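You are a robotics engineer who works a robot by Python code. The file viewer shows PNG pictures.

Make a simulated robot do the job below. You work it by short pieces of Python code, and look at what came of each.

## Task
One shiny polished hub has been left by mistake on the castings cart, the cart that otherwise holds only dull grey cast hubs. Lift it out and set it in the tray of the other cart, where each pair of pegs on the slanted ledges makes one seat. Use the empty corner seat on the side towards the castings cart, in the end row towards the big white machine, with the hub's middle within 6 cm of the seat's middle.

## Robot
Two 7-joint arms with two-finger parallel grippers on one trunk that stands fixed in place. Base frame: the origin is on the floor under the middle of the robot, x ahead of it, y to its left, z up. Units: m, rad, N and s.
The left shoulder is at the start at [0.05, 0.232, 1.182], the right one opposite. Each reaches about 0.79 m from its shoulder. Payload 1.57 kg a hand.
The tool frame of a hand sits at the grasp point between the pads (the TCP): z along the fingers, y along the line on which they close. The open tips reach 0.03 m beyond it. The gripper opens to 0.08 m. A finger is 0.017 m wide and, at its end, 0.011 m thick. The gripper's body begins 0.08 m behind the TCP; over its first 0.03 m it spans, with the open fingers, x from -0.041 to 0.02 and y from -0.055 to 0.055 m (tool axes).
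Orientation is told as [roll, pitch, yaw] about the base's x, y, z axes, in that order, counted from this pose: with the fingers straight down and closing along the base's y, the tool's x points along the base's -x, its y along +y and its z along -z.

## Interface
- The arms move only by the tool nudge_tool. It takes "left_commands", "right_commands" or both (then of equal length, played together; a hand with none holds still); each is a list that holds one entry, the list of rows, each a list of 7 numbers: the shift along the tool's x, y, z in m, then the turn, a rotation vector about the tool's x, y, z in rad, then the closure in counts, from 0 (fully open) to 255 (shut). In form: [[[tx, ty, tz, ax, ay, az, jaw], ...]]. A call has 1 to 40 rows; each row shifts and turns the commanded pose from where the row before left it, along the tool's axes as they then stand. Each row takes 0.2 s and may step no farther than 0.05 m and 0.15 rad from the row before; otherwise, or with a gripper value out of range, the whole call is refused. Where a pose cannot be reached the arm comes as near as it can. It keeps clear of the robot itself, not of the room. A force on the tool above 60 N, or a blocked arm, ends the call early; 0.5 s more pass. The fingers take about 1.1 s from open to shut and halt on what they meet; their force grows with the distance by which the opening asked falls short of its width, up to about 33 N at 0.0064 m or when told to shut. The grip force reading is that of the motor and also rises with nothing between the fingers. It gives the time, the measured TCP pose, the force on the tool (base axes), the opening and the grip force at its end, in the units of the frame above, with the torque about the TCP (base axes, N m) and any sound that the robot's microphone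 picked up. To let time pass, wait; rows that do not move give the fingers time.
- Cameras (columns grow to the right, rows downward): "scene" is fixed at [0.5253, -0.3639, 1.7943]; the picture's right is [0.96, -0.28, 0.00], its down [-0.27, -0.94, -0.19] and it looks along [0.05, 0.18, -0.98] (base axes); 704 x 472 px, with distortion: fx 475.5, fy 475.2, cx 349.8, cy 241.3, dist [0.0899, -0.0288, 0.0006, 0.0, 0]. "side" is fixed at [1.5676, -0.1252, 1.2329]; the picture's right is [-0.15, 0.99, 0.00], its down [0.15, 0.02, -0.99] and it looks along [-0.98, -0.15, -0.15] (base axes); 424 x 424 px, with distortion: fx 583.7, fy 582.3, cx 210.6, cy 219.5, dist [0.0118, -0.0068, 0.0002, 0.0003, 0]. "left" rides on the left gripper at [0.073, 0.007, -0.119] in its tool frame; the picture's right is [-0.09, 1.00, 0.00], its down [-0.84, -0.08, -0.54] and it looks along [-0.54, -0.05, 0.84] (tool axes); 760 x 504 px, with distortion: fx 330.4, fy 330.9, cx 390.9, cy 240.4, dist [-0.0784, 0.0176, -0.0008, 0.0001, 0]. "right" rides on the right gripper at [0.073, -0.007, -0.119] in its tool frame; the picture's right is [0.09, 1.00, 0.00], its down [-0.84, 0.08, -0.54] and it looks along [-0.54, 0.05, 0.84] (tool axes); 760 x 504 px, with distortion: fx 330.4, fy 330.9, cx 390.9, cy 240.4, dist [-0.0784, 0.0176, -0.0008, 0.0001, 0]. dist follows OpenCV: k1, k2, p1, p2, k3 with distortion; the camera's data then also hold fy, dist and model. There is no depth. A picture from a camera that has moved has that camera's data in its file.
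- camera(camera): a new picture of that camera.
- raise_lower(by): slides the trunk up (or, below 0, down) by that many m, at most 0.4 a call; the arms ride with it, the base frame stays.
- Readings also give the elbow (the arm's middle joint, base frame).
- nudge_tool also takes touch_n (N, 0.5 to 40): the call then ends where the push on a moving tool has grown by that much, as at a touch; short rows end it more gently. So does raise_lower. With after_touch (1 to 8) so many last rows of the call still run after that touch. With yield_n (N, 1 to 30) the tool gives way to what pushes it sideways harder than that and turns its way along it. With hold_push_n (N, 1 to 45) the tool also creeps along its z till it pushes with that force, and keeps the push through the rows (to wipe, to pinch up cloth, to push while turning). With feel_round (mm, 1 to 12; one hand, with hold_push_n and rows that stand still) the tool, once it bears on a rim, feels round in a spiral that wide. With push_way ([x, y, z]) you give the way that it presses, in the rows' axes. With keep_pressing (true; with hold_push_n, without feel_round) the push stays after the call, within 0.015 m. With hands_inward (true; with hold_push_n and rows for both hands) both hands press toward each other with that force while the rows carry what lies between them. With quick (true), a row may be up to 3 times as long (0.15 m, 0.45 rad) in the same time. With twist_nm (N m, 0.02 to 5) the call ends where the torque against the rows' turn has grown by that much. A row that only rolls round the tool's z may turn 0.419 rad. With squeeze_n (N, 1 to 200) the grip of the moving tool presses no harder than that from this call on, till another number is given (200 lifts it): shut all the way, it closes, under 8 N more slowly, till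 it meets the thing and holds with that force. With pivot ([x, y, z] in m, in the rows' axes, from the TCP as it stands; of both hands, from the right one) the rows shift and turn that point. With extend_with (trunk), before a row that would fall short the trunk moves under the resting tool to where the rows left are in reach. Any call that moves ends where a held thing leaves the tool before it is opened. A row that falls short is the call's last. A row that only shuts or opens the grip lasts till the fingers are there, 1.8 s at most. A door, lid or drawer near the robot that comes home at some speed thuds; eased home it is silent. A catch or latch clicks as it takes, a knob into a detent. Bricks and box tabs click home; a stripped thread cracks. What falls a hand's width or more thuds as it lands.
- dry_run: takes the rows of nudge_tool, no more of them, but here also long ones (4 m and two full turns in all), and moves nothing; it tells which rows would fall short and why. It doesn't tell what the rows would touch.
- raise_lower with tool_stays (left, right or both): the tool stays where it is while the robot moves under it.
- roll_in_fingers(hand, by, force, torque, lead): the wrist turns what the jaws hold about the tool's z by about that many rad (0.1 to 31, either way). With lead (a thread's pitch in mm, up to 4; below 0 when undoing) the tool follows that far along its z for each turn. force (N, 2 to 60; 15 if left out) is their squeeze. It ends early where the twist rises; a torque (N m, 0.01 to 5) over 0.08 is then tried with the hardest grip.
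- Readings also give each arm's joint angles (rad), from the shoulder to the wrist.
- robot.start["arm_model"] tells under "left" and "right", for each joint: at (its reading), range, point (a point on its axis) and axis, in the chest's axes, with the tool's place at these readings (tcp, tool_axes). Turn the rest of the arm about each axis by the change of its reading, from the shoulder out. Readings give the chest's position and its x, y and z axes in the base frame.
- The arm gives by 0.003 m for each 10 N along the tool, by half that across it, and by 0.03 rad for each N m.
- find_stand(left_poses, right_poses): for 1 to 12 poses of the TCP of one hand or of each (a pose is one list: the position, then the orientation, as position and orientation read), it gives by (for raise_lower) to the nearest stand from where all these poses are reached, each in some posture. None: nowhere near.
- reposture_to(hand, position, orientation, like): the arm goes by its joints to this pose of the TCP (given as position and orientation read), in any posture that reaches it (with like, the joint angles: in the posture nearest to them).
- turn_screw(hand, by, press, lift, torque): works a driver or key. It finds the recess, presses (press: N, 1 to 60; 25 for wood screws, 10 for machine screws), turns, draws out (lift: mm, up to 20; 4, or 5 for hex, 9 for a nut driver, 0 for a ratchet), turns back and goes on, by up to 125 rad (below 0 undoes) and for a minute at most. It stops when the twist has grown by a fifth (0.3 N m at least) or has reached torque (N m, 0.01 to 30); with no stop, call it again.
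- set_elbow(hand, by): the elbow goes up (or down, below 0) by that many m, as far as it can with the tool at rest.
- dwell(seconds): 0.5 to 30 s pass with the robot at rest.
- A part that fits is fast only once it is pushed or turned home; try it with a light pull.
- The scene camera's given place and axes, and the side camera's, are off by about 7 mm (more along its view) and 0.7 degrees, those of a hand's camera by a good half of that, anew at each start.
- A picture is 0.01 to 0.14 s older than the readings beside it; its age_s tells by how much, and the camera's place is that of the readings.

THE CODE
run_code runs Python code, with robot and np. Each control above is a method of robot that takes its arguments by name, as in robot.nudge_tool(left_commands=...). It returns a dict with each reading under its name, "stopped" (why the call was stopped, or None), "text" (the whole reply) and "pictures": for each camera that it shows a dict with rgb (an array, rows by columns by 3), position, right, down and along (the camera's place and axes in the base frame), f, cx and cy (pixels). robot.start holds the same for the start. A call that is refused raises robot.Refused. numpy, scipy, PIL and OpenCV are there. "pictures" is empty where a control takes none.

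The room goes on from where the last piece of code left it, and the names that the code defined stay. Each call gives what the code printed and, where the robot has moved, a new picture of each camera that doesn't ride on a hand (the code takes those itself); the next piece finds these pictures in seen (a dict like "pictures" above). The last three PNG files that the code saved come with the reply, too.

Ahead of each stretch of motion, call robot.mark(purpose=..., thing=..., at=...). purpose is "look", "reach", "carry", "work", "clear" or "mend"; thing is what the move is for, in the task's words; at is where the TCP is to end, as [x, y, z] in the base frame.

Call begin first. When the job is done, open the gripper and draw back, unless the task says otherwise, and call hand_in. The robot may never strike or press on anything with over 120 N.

Request:
begin()

```text
The code runs in /workdir/runs/start0.
clock: 0.0
left_position: [0.4072, -0.0485, 1.2034]
left_orientation: [0.001, 0.001, 0.002]
left_force: [-0.5, 0.8, 0.3]
left_moment: [-0.01, 0.02, 0.04]
left_opening: 0.0799
left_grip_force: 0.1
left_joint angles: [2.059, -0.031, -1.429, 1.129, 1.977, -1.874, 1.262]
left_elbow: [0.3073, 0.2027, 1.3211]
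right_position: [0.3411, -0.3443, 1.194]
right_orientation: [0.001, 0.0, 0.0]
right_force: [0.8, 0.3, -0.7]
right_moment: [0.0, -0.02, 0.02]
right_opening: 0.0802
right_grip_force: 0.0
right_joint angles: [-0.127, 2.168, 0.522, 1.84, -0.899, 1.71, -2.623]
right_elbow: [0.0895, -0.4706, 1.3539]
trunk travel left (down, up): [-0.35, 0.093]
chest position: [0.0002, -0.0001, 1.182]
chest axes: [[1.0, 0.0, 0.0], [0.0, 1.0, 0.0], [0.0, 0.0, 1.0]]
at 0 s; pictures: scene, side
```

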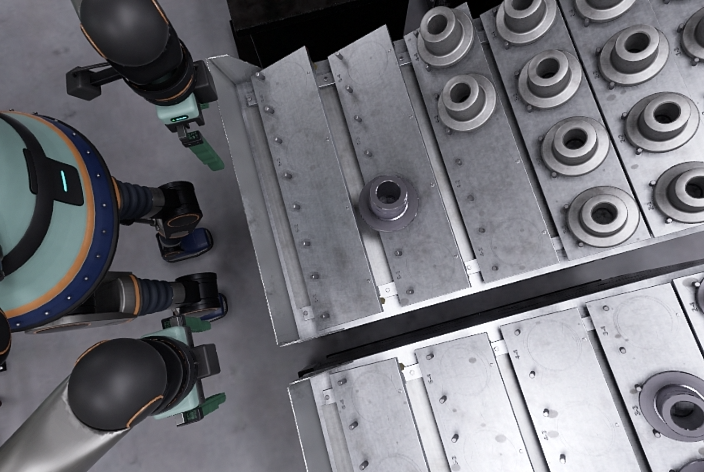

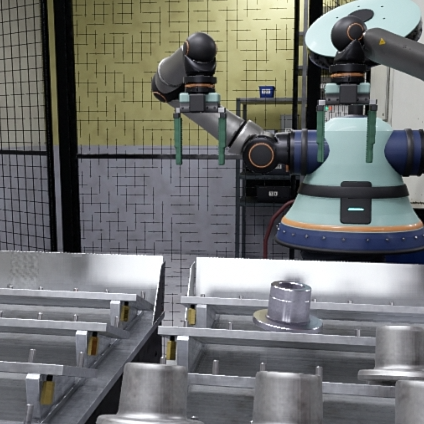

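```python
import cv2, os
from PIL import Image
print(robot.start.keys())
P={}
for c in ['scene','side','left','right']:
    r=robot.camera(camera=c)
    P[c]=r['pictures'][c]
    print(c,{k:v for k,v in P[c].items() if k!='rgb'})
def save(name,rgb,s=1,box=None):
    im=Image.fromarray(np.asarray(rgb).astype(np.uint8))
    if box: im=im.crop(box)
    if s!=1: im=im.resize((int(im.width*s),int(im.height*s)),Image.BICUBIC)
    im.save(name)
save('scene.png',P['scene']['rgb'],2)
save('left.png',P['left']['rgb'],1.5)
save('right.png',P['right']['rgb'],1.5)
print(robot.start['arm_model'])
```

```text
dict_keys(['stopped', 'text', 'clock', 'left_position', 'left_orientation', 'left_force', 'left_moment', 'left_opening', 'left_grip_force', 'left_joint angles', 'left_elbow', 'right_position', 'right_orientation', 'right_force', 'right_moment', 'right_opening', 'right_grip_force', 'right_joint angles', 'right_elbow', 'trunk travel left (down, up)', 'chest position', 'chest axes', 'pictures', 'arm_model'])
scene {'position': array([ 0.5253, -0.3639,  1.7943]), 'right': array([ 0.9601, -0.2795,  0.    ]), 'down': array([-0.2744, -0.9426, -0.1904]), 'along': array([ 0.0532,  0.1828, -0.9817]), 'f': 475.5, 'cx': 349.8, 'cy': 241.3, 'fy': 475.2, 'dist': array([ 0.0899, -0.0288,  0.0006,  0.    ,  0.    ]), 'model': 'radial', 'age_s': 0.124}
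side {'position': array([ 1.5676, -0.1252,  1.2329]), 'right': array([-0.1516,  0.9884,  0.    ]), 'down': array([ 0.1458,  0.0224, -0.9891]), 'along': array([-0.9776, -0.1499, -0.1475]), 'f': 583.7, 'cx': 210.6, 'cy': 219.5, 'fy': 582.3, 'dist': array([ 0.0118, -0.0068,  0.0002,  0.0003,  0.    ]), 'model': 'radial', 'age_s': 0.112}
left {'position': array([ 0.334 , -0.0414,  1.3226]), 'right': array([9.090e-02, 9.959e-01, 1.000e-04]), 'down': array([ 0.8365, -0.0764,  0.5426]), 'along': array([ 0.5403, -0.0492, -0.84  ]), 'f': 330.4, 'cx': 390.9, 'cy': 240.4, 'fy': 330.9, 'dist': array([-0.0784,  0.0176, -0.0008,  0.0001,  0.    ]), 'model': 'radial', 'age_s': 0.113}
right {'position': array([ 0.2671, -0.353 ,  1.314 ]), 'right': array([-0.092 ,  0.9958, -0.0012]), 'down': array([0.8369, 0.0779, 0.5418]), 'along': array([ 0.5396,  0.0489, -0.8405]), 'f': 330.4, 'cx': 390.9, 'cy': 240.4, 'fy': 330.9, 'dist': array([-0.0784,  0.0176, -0.0008,  0.0001,  0.    ]), 'model': 'radial', 'age_s': 0.125}
{'left': {'at': [2.05896, -0.03194, -1.4303, 1.12993, 1.97798, -1.87379, 1.2617], 'range': [[-1.15192, 2.96706], [-0.40143, 2.56563], [-2.56563, 2.56563], [0.03491, 2.51327], [-2.86234, 2.86234], [-2.00713, 2.00713], [-3.00197, 3.00197]], 'point': [[0.05, 0.1677, 0.0], [0.05, 0.2321, 0.0], [0.128, 0.2293, 0.0414], [0.3081, 0.2029, 0.1402], [0.3515, 0.1279, 0.175], [0.4081, -0.0482, 0.2328], [0.408, -0.0482, 0.1778]], 'axis': [[0.0, -1.0, 0.0], [-0.469, 0.0, 0.8832], [-0.8827, 0.032, -0.4688], [0.4604, -0.14, -0.8766], [-0.2919, 0.9087, -0.2985], [-0.9521, -0.3057, 0.0005], [0.0004, 0.0002, 1.0]], 'slides': [False, False, False, False, False, False, False], 'tcp': [0.408, -0.0483, 0.0228], 'tool_axes': [[-1.0, -0.0016, 0.0004], [-0.0016, 1.0, -0.0002], [-0.0004, -0.0002, -1.0]]},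 'right': {'at': [-0.12776, 2.16735, 0.52238, 1.8401, -0.89832, 1.71112, -2.62323], 'range': [[-1.15192, 2.96706], [-0.40143, 2.56563], [-2.56563, 2.56563], [0.03491, 2.51327], [-2.86234, 2.86234], [-2.00713, 2.00713], [-3.00197, 3.00197]], 'point': [[0.05, -0.1677, 0.0], [0.05, -0.2321, 0.0], [0.0563, -0.3052, 0.0492], [0.0893, -0.4701, 0.1701], [0.174, -0.4398, 0.1952], [0.3407, -0.3448, 0.2223], [0.3407, -0.3448, 0.1673]], 'axis': [[0.0, -1.0, 0.0], [-0.9919, 0.0, 0.1273], [0.0715, -0.8273, 0.5573], [-0.4036, 0.4869, 0.7746], [0.8602, 0.4904, 0.14], [-0.4952, 0.8688, 0.0], [0.0001, 0.0, -1.0]], 'slides': [False, False, False, False, False, False, False], 'tcp': [0.3407, -0.3448, 0.0123], 'tool_axes': [[-1.0, 0.0003, -0.0001], [0.0003, 1.0, 0.0], [0.0001, 0.0, -1.0]]}}
at 0 s; pictures: scene.png, left.png, right.png
```

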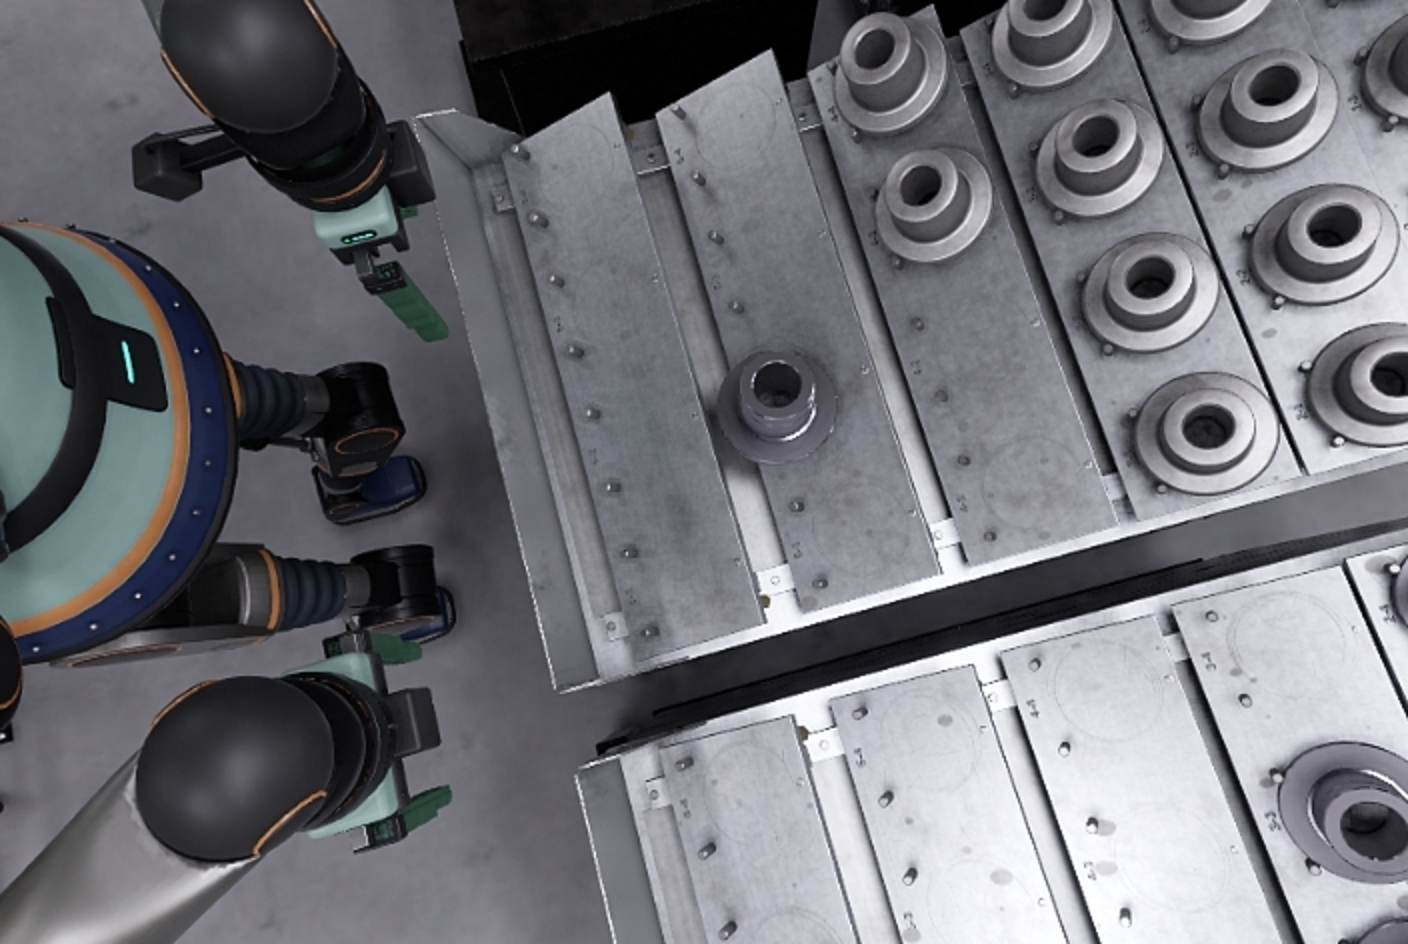

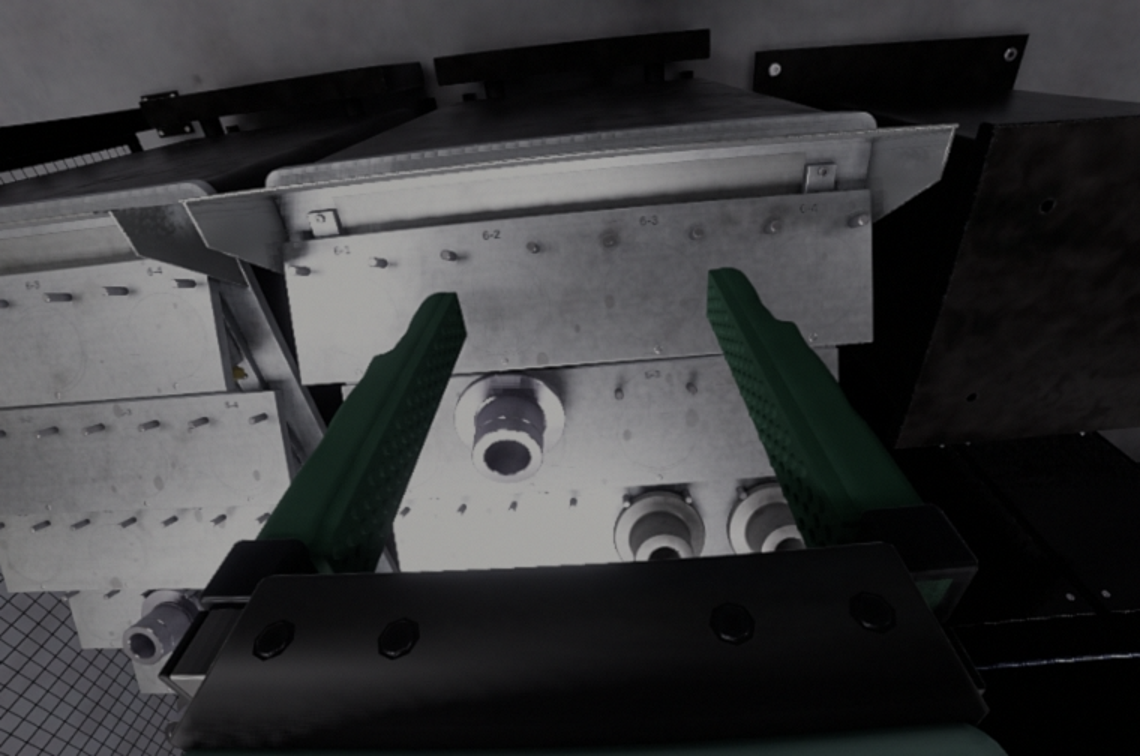

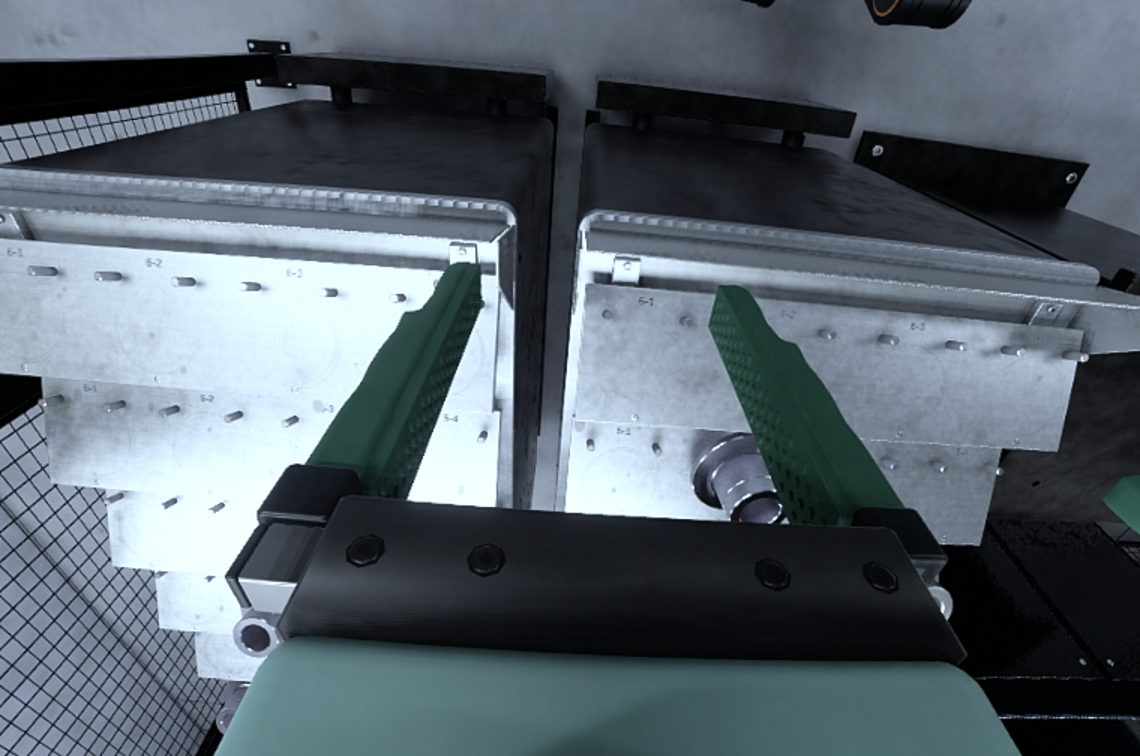

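```python
save('side.png',P['side']['rgb'],3)
save('side_hub.png',P['side']['rgb'],8,(230,260,350,360))
save('scene_hub.png',P['scene']['rgb'],8,(330,150,450,270))
```

```text
at 0 s; pictures: side.png, side_hub.png, scene_hub.png
```

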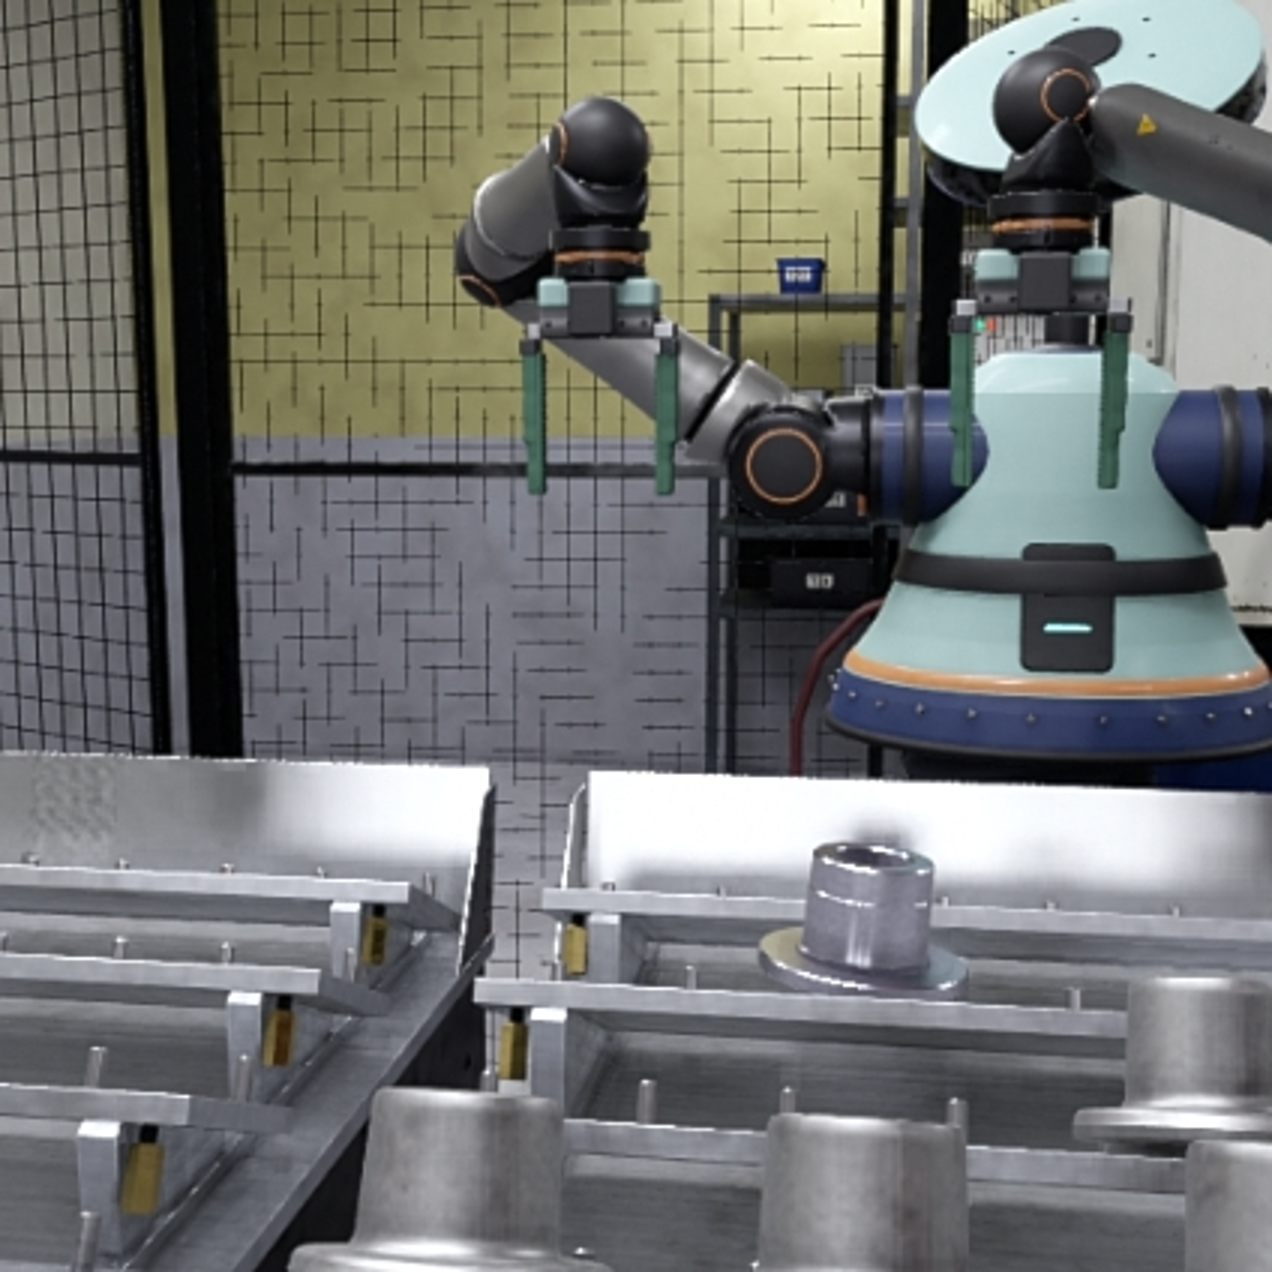

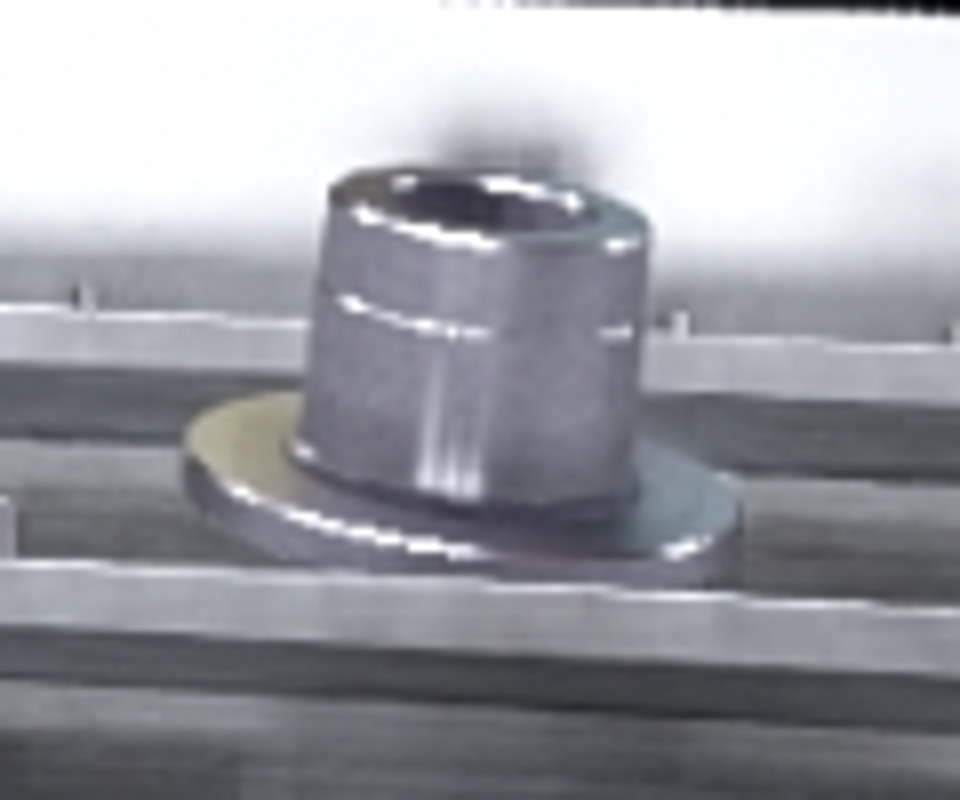

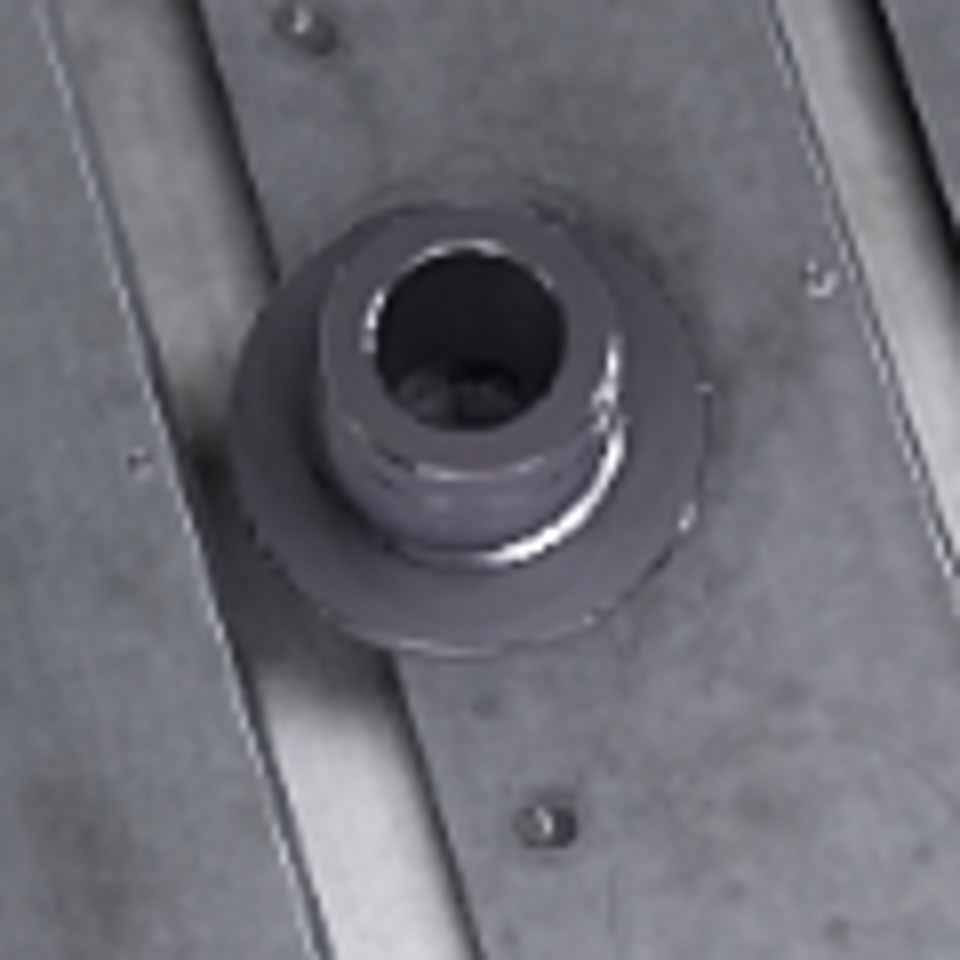

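```python
def Rc(p): return np.array([p['right'],p['down'],p['along']])
def K(p): return np.array([[p['f'],0,p['cx']],[0,p.get('fy',p['f']),p['cy']],[0,0,1.]])
def proj(p,X):
    X=np.atleast_2d(X).astype(float)
    c=(X-p['position'])@Rc(p).T
    x=c[:,0]/c[:,2]; y=c[:,1]/c[:,2]
    k1,k2,p1,p2,k3=p['dist']
    r2=x*x+y*y; d=1+k1*r2+k2*r2**2+k3*r2**3
    xd=x*d+2*p1*x*y+p2*(r2+2*x*x); yd=y*d+p1*(r2+2*y*y)+2*p2*x*y
    return np.c_[p['f']*xd+p['cx'],p['fy']*yd+p['cy']]
def ray(p,uv):
    n=cv2.undistortPointsIter(np.array([[uv]],float),K(p),np.array(p['dist'],float),None,None,(cv2.TERM_CRITERIA_COUNT|cv2.TERM_CRITERIA_EPS,100,1e-10))[0,0]
    d=Rc(p).T@np.array([n[0],n[1],1]); return d/np.linalg.norm(d)
def tri(obs):
    A=np.zeros((3,3));b=np.zeros(3)
    for p,uv in obs:
        d=ray(p,uv);M=np.eye(3)-np.outer(d,d);A+=M;b+=M@p['position']
    X=np.linalg.solve(A,b)
    return X,[np.round(proj(p,X)[0]-np.array(uv),1) for p,uv in obs]
from PIL import ImageDraw
def zoom(name,p,box,s,gamma=1.0,grid=10,pts=None,curves=None):
    rgb=np.asarray(p['rgb']).astype(float)
    x0,y0,x1,y1=box
    c=rgb[y0:y1,x0:x1]
    lo,hi=np.percentile(c,0.3),np.percentile(c,99.8)
    c=np.clip((c-lo)/(hi-lo),0,1)**gamma*255
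    im=Image.fromarray(c.astype(np.uint8)).resize(((x1-x0)*s,(y1-y0)*s),Image.BICUBIC)
    d=ImageDraw.Draw(im)
    if grid:
        for x in range((x0+grid-1)//grid*grid,x1,grid):
            d.line([((x-x0+.5)*s,0),((x-x0+.5)*s,8)],fill=(255,255,0)); d.text(((x-x0+.5)*s+2,8),str(x),fill=(255,255,0))
        for y in range((y0+grid-1)//grid*grid,y1,grid):
            d.line([(0,(y-y0+.5)*s),(8,(y-y0+.5)*s)],fill=(255,255,0)); d.text((10,(y-y0+.5)*s-5),str(y),fill=(255,255,0))
    if pts is not None:
        for u,v in pts:
            X=(u-x0+.5)*s;Y=(v-y0+.5)*s
            d.line([(X-4,Y),(X+4,Y)],fill=(255,0,0));d.line([(X,Y-4),(X,Y+4)],fill=(255,0,0))
    if curves is not None:
        for cv in curves:
            d.line([((u-x0+.5)*s,(v-y0+.5)*s) for u,v in cv],fill=(0,255,0))
    im.save(name)
# average several still frames to cut the grain
for c in ['scene','side','left','right']:
    fr=[robot.camera(camera=c)['pictures'][c]['rgb'].astype(float) for i in range(4)]
    P[c]=dict(P[c]); P[c]['rgb']=np.mean(fr,0)
zoom('a.png',P['left'],(280,220,400,340),8)
zoom('b.png',P['right'],(430,260,550,380),8)
zoom('c.png',P['scene'],(270,330,510,472),5)
```

```text
at 0 s; pictures: a.png, b.png, c.png
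```

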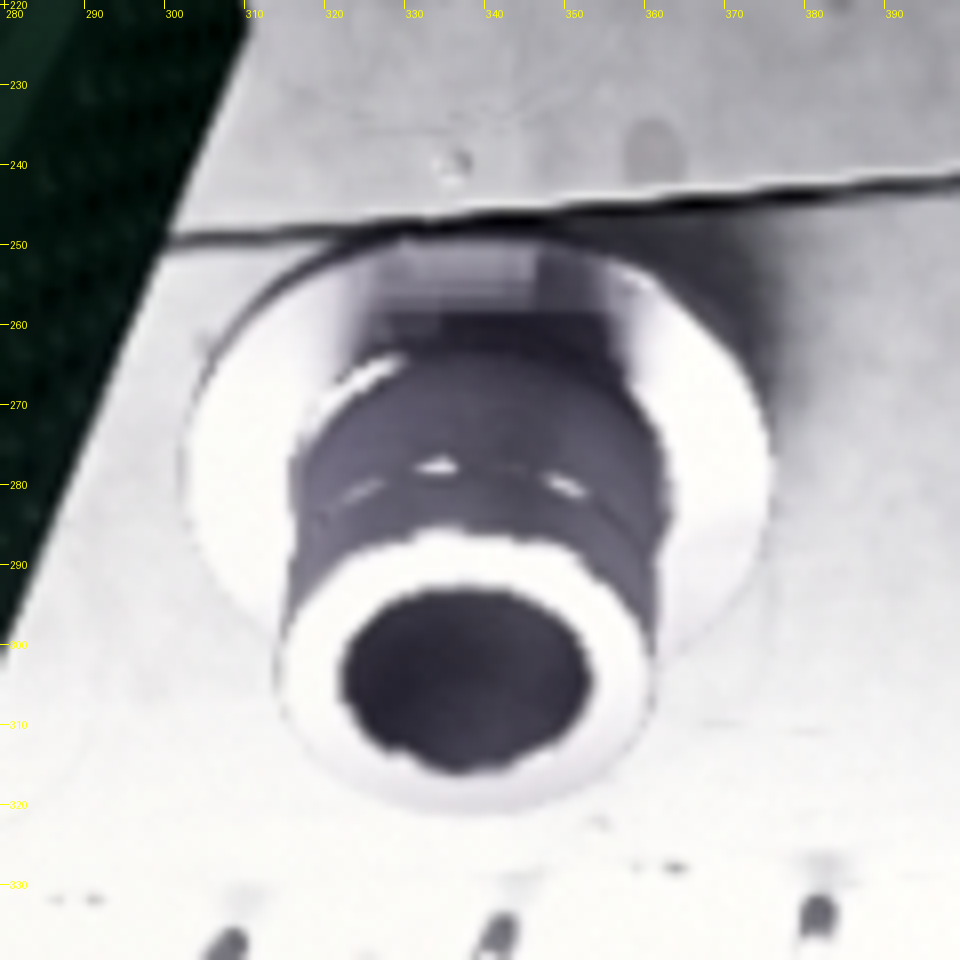

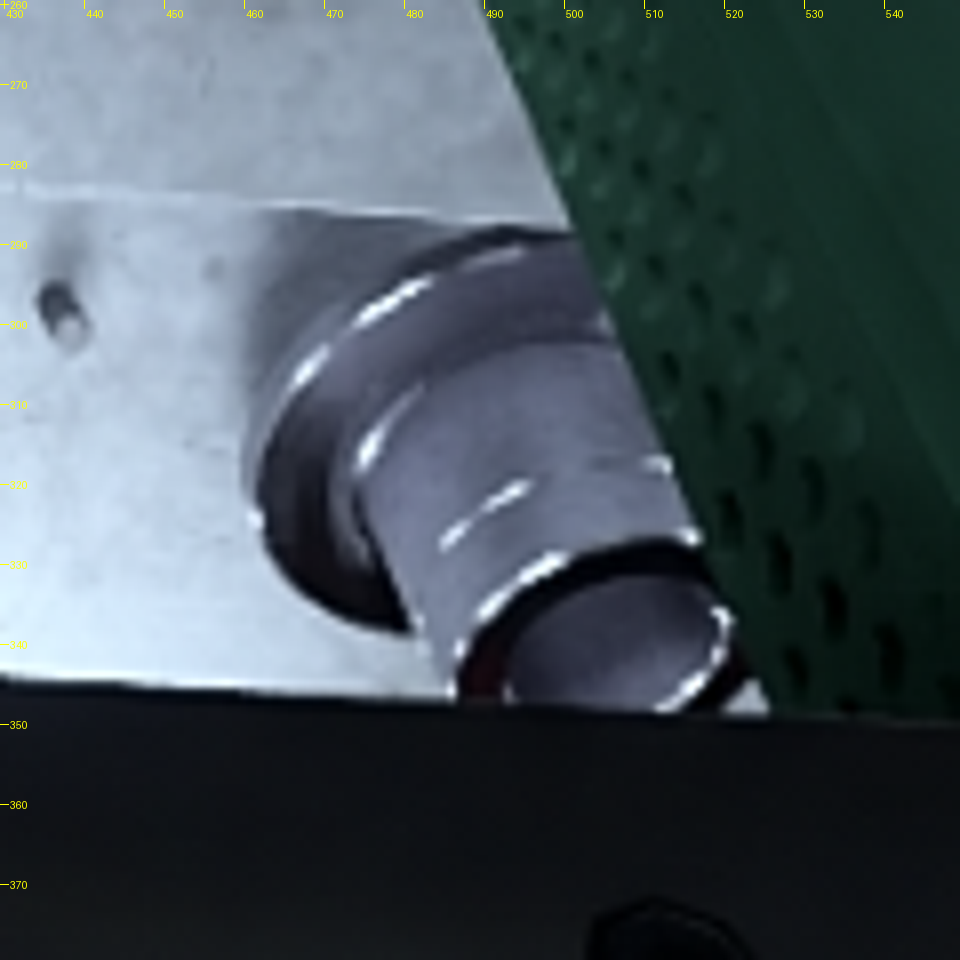

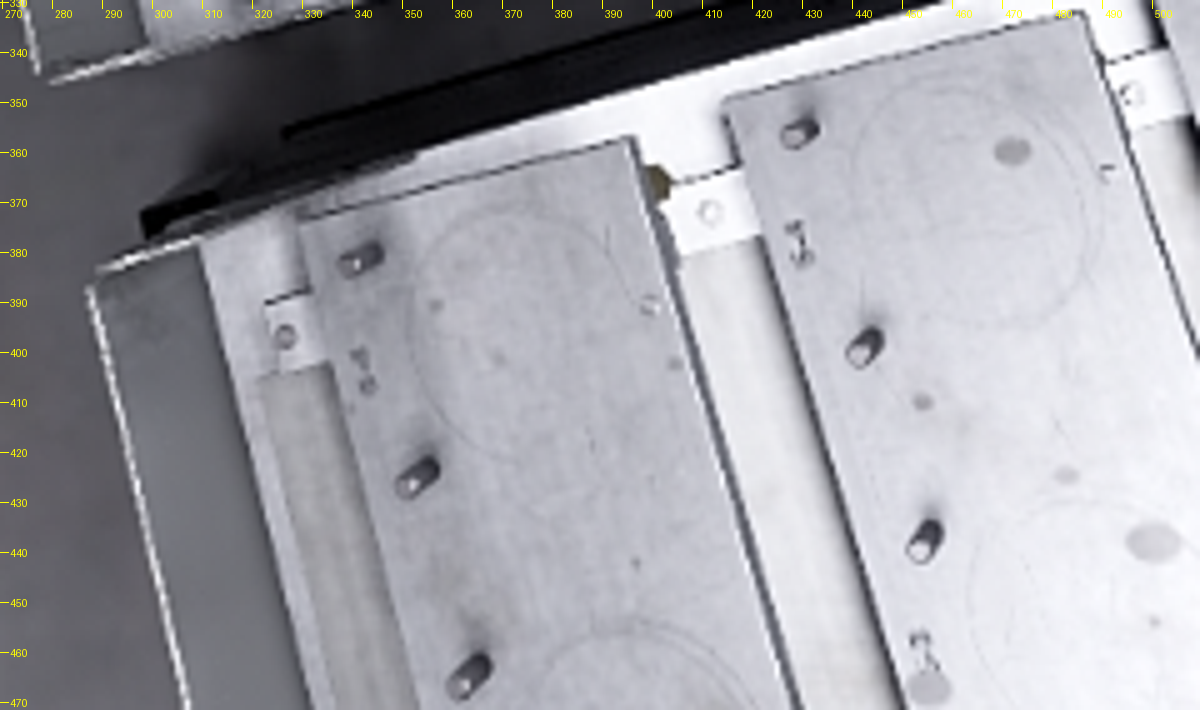

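```python
zoom('a.png',P['left'],(0,120,240,320),6)
zoom('b.png',P['right'],(150,130,450,320),5,gamma=2)
zoom('c.png',P['left'],(180,90,600,290),3)
```

```text
at 0 s; pictures: a.png, b.png, c.png
```

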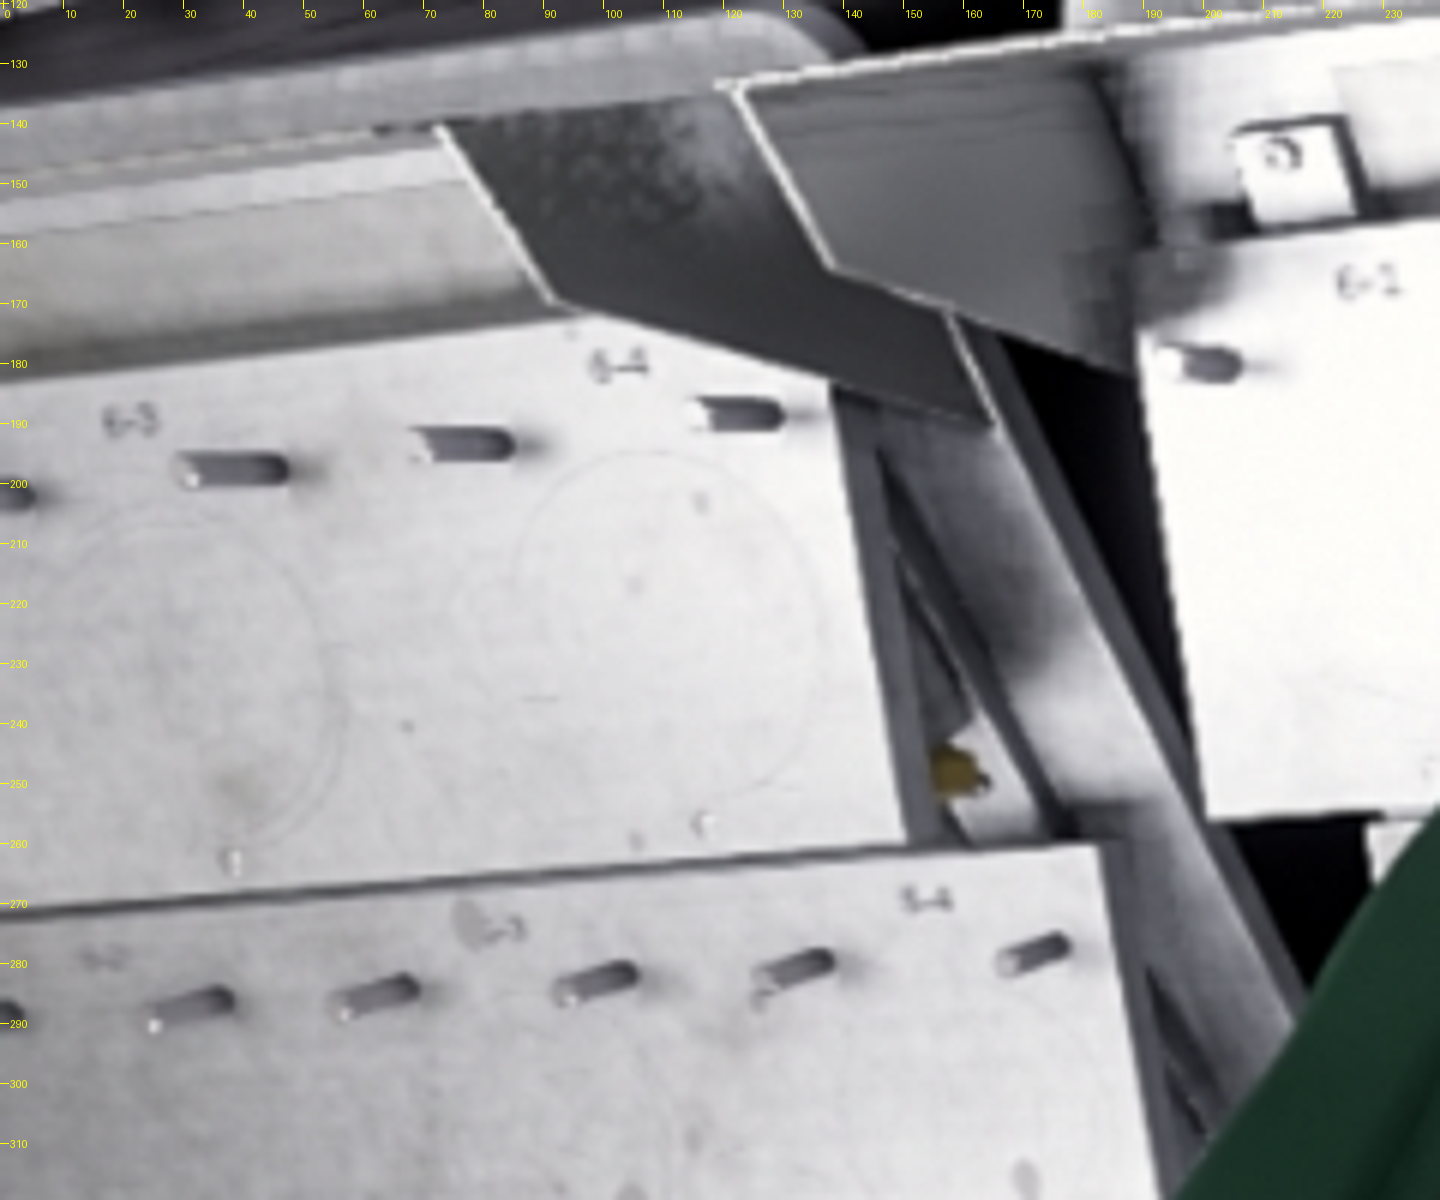

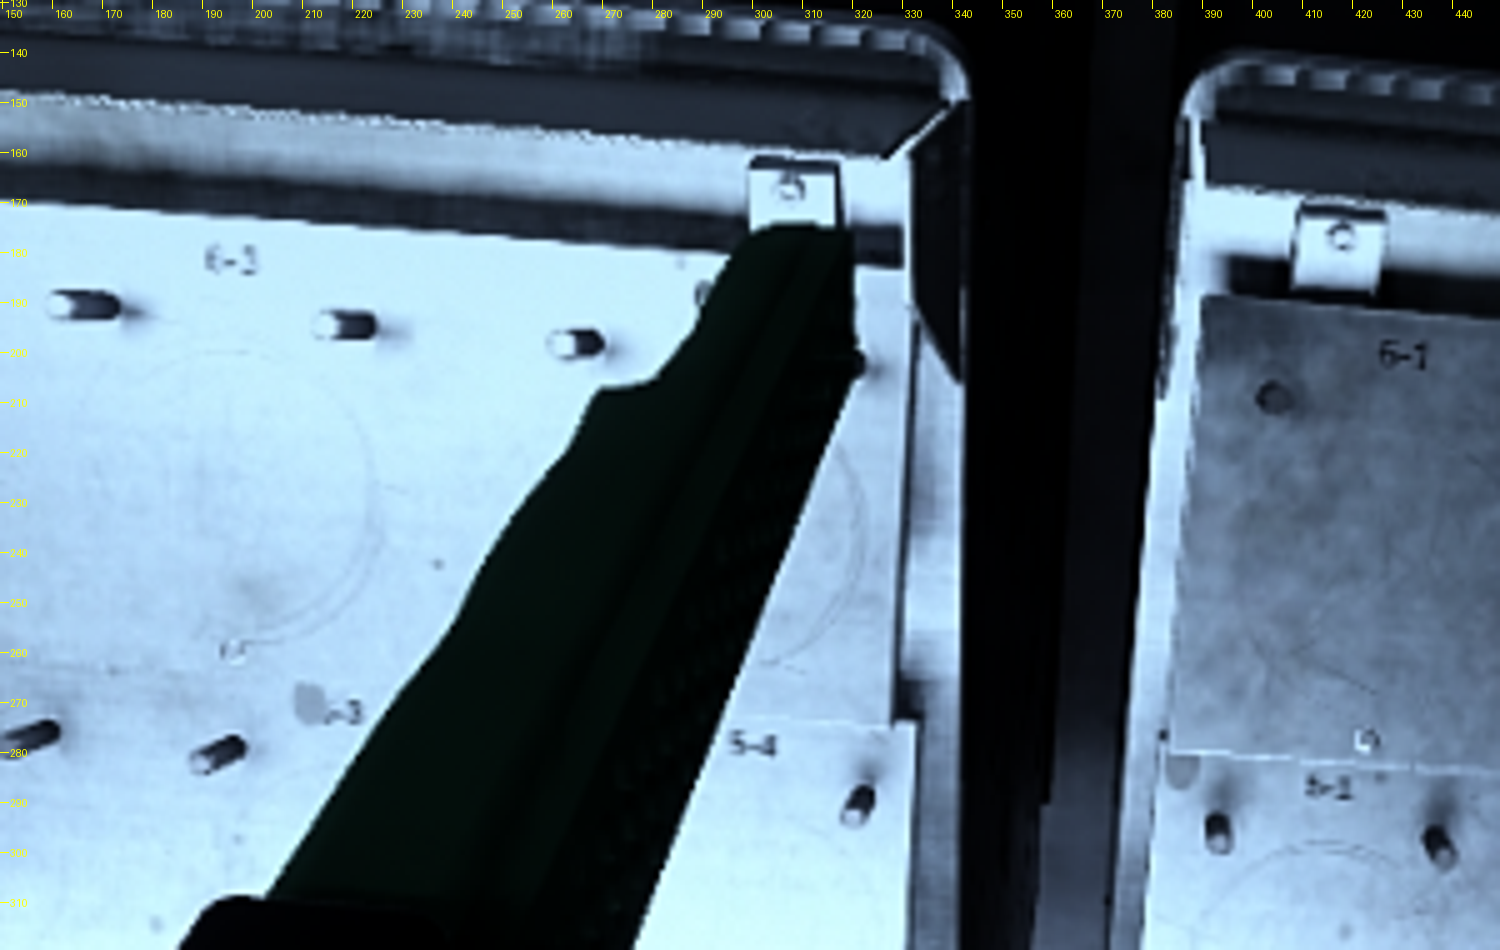

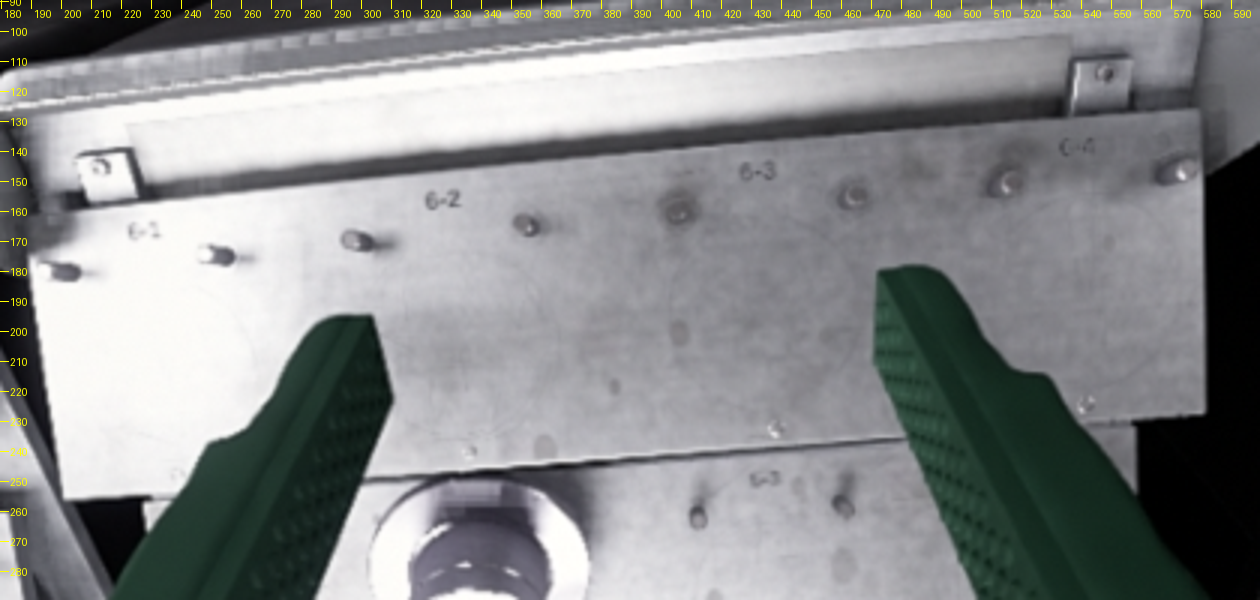

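```python
zoom('a.png',P['scene'],(240,170,490,350),6)
zoom('b.png',P['side'],(0,240,240,424),6)
zoom('c.png',P['scene'],(195,10,455,200),6)
```

```text
at 0 s; pictures: a.png, b.png, c.png
```

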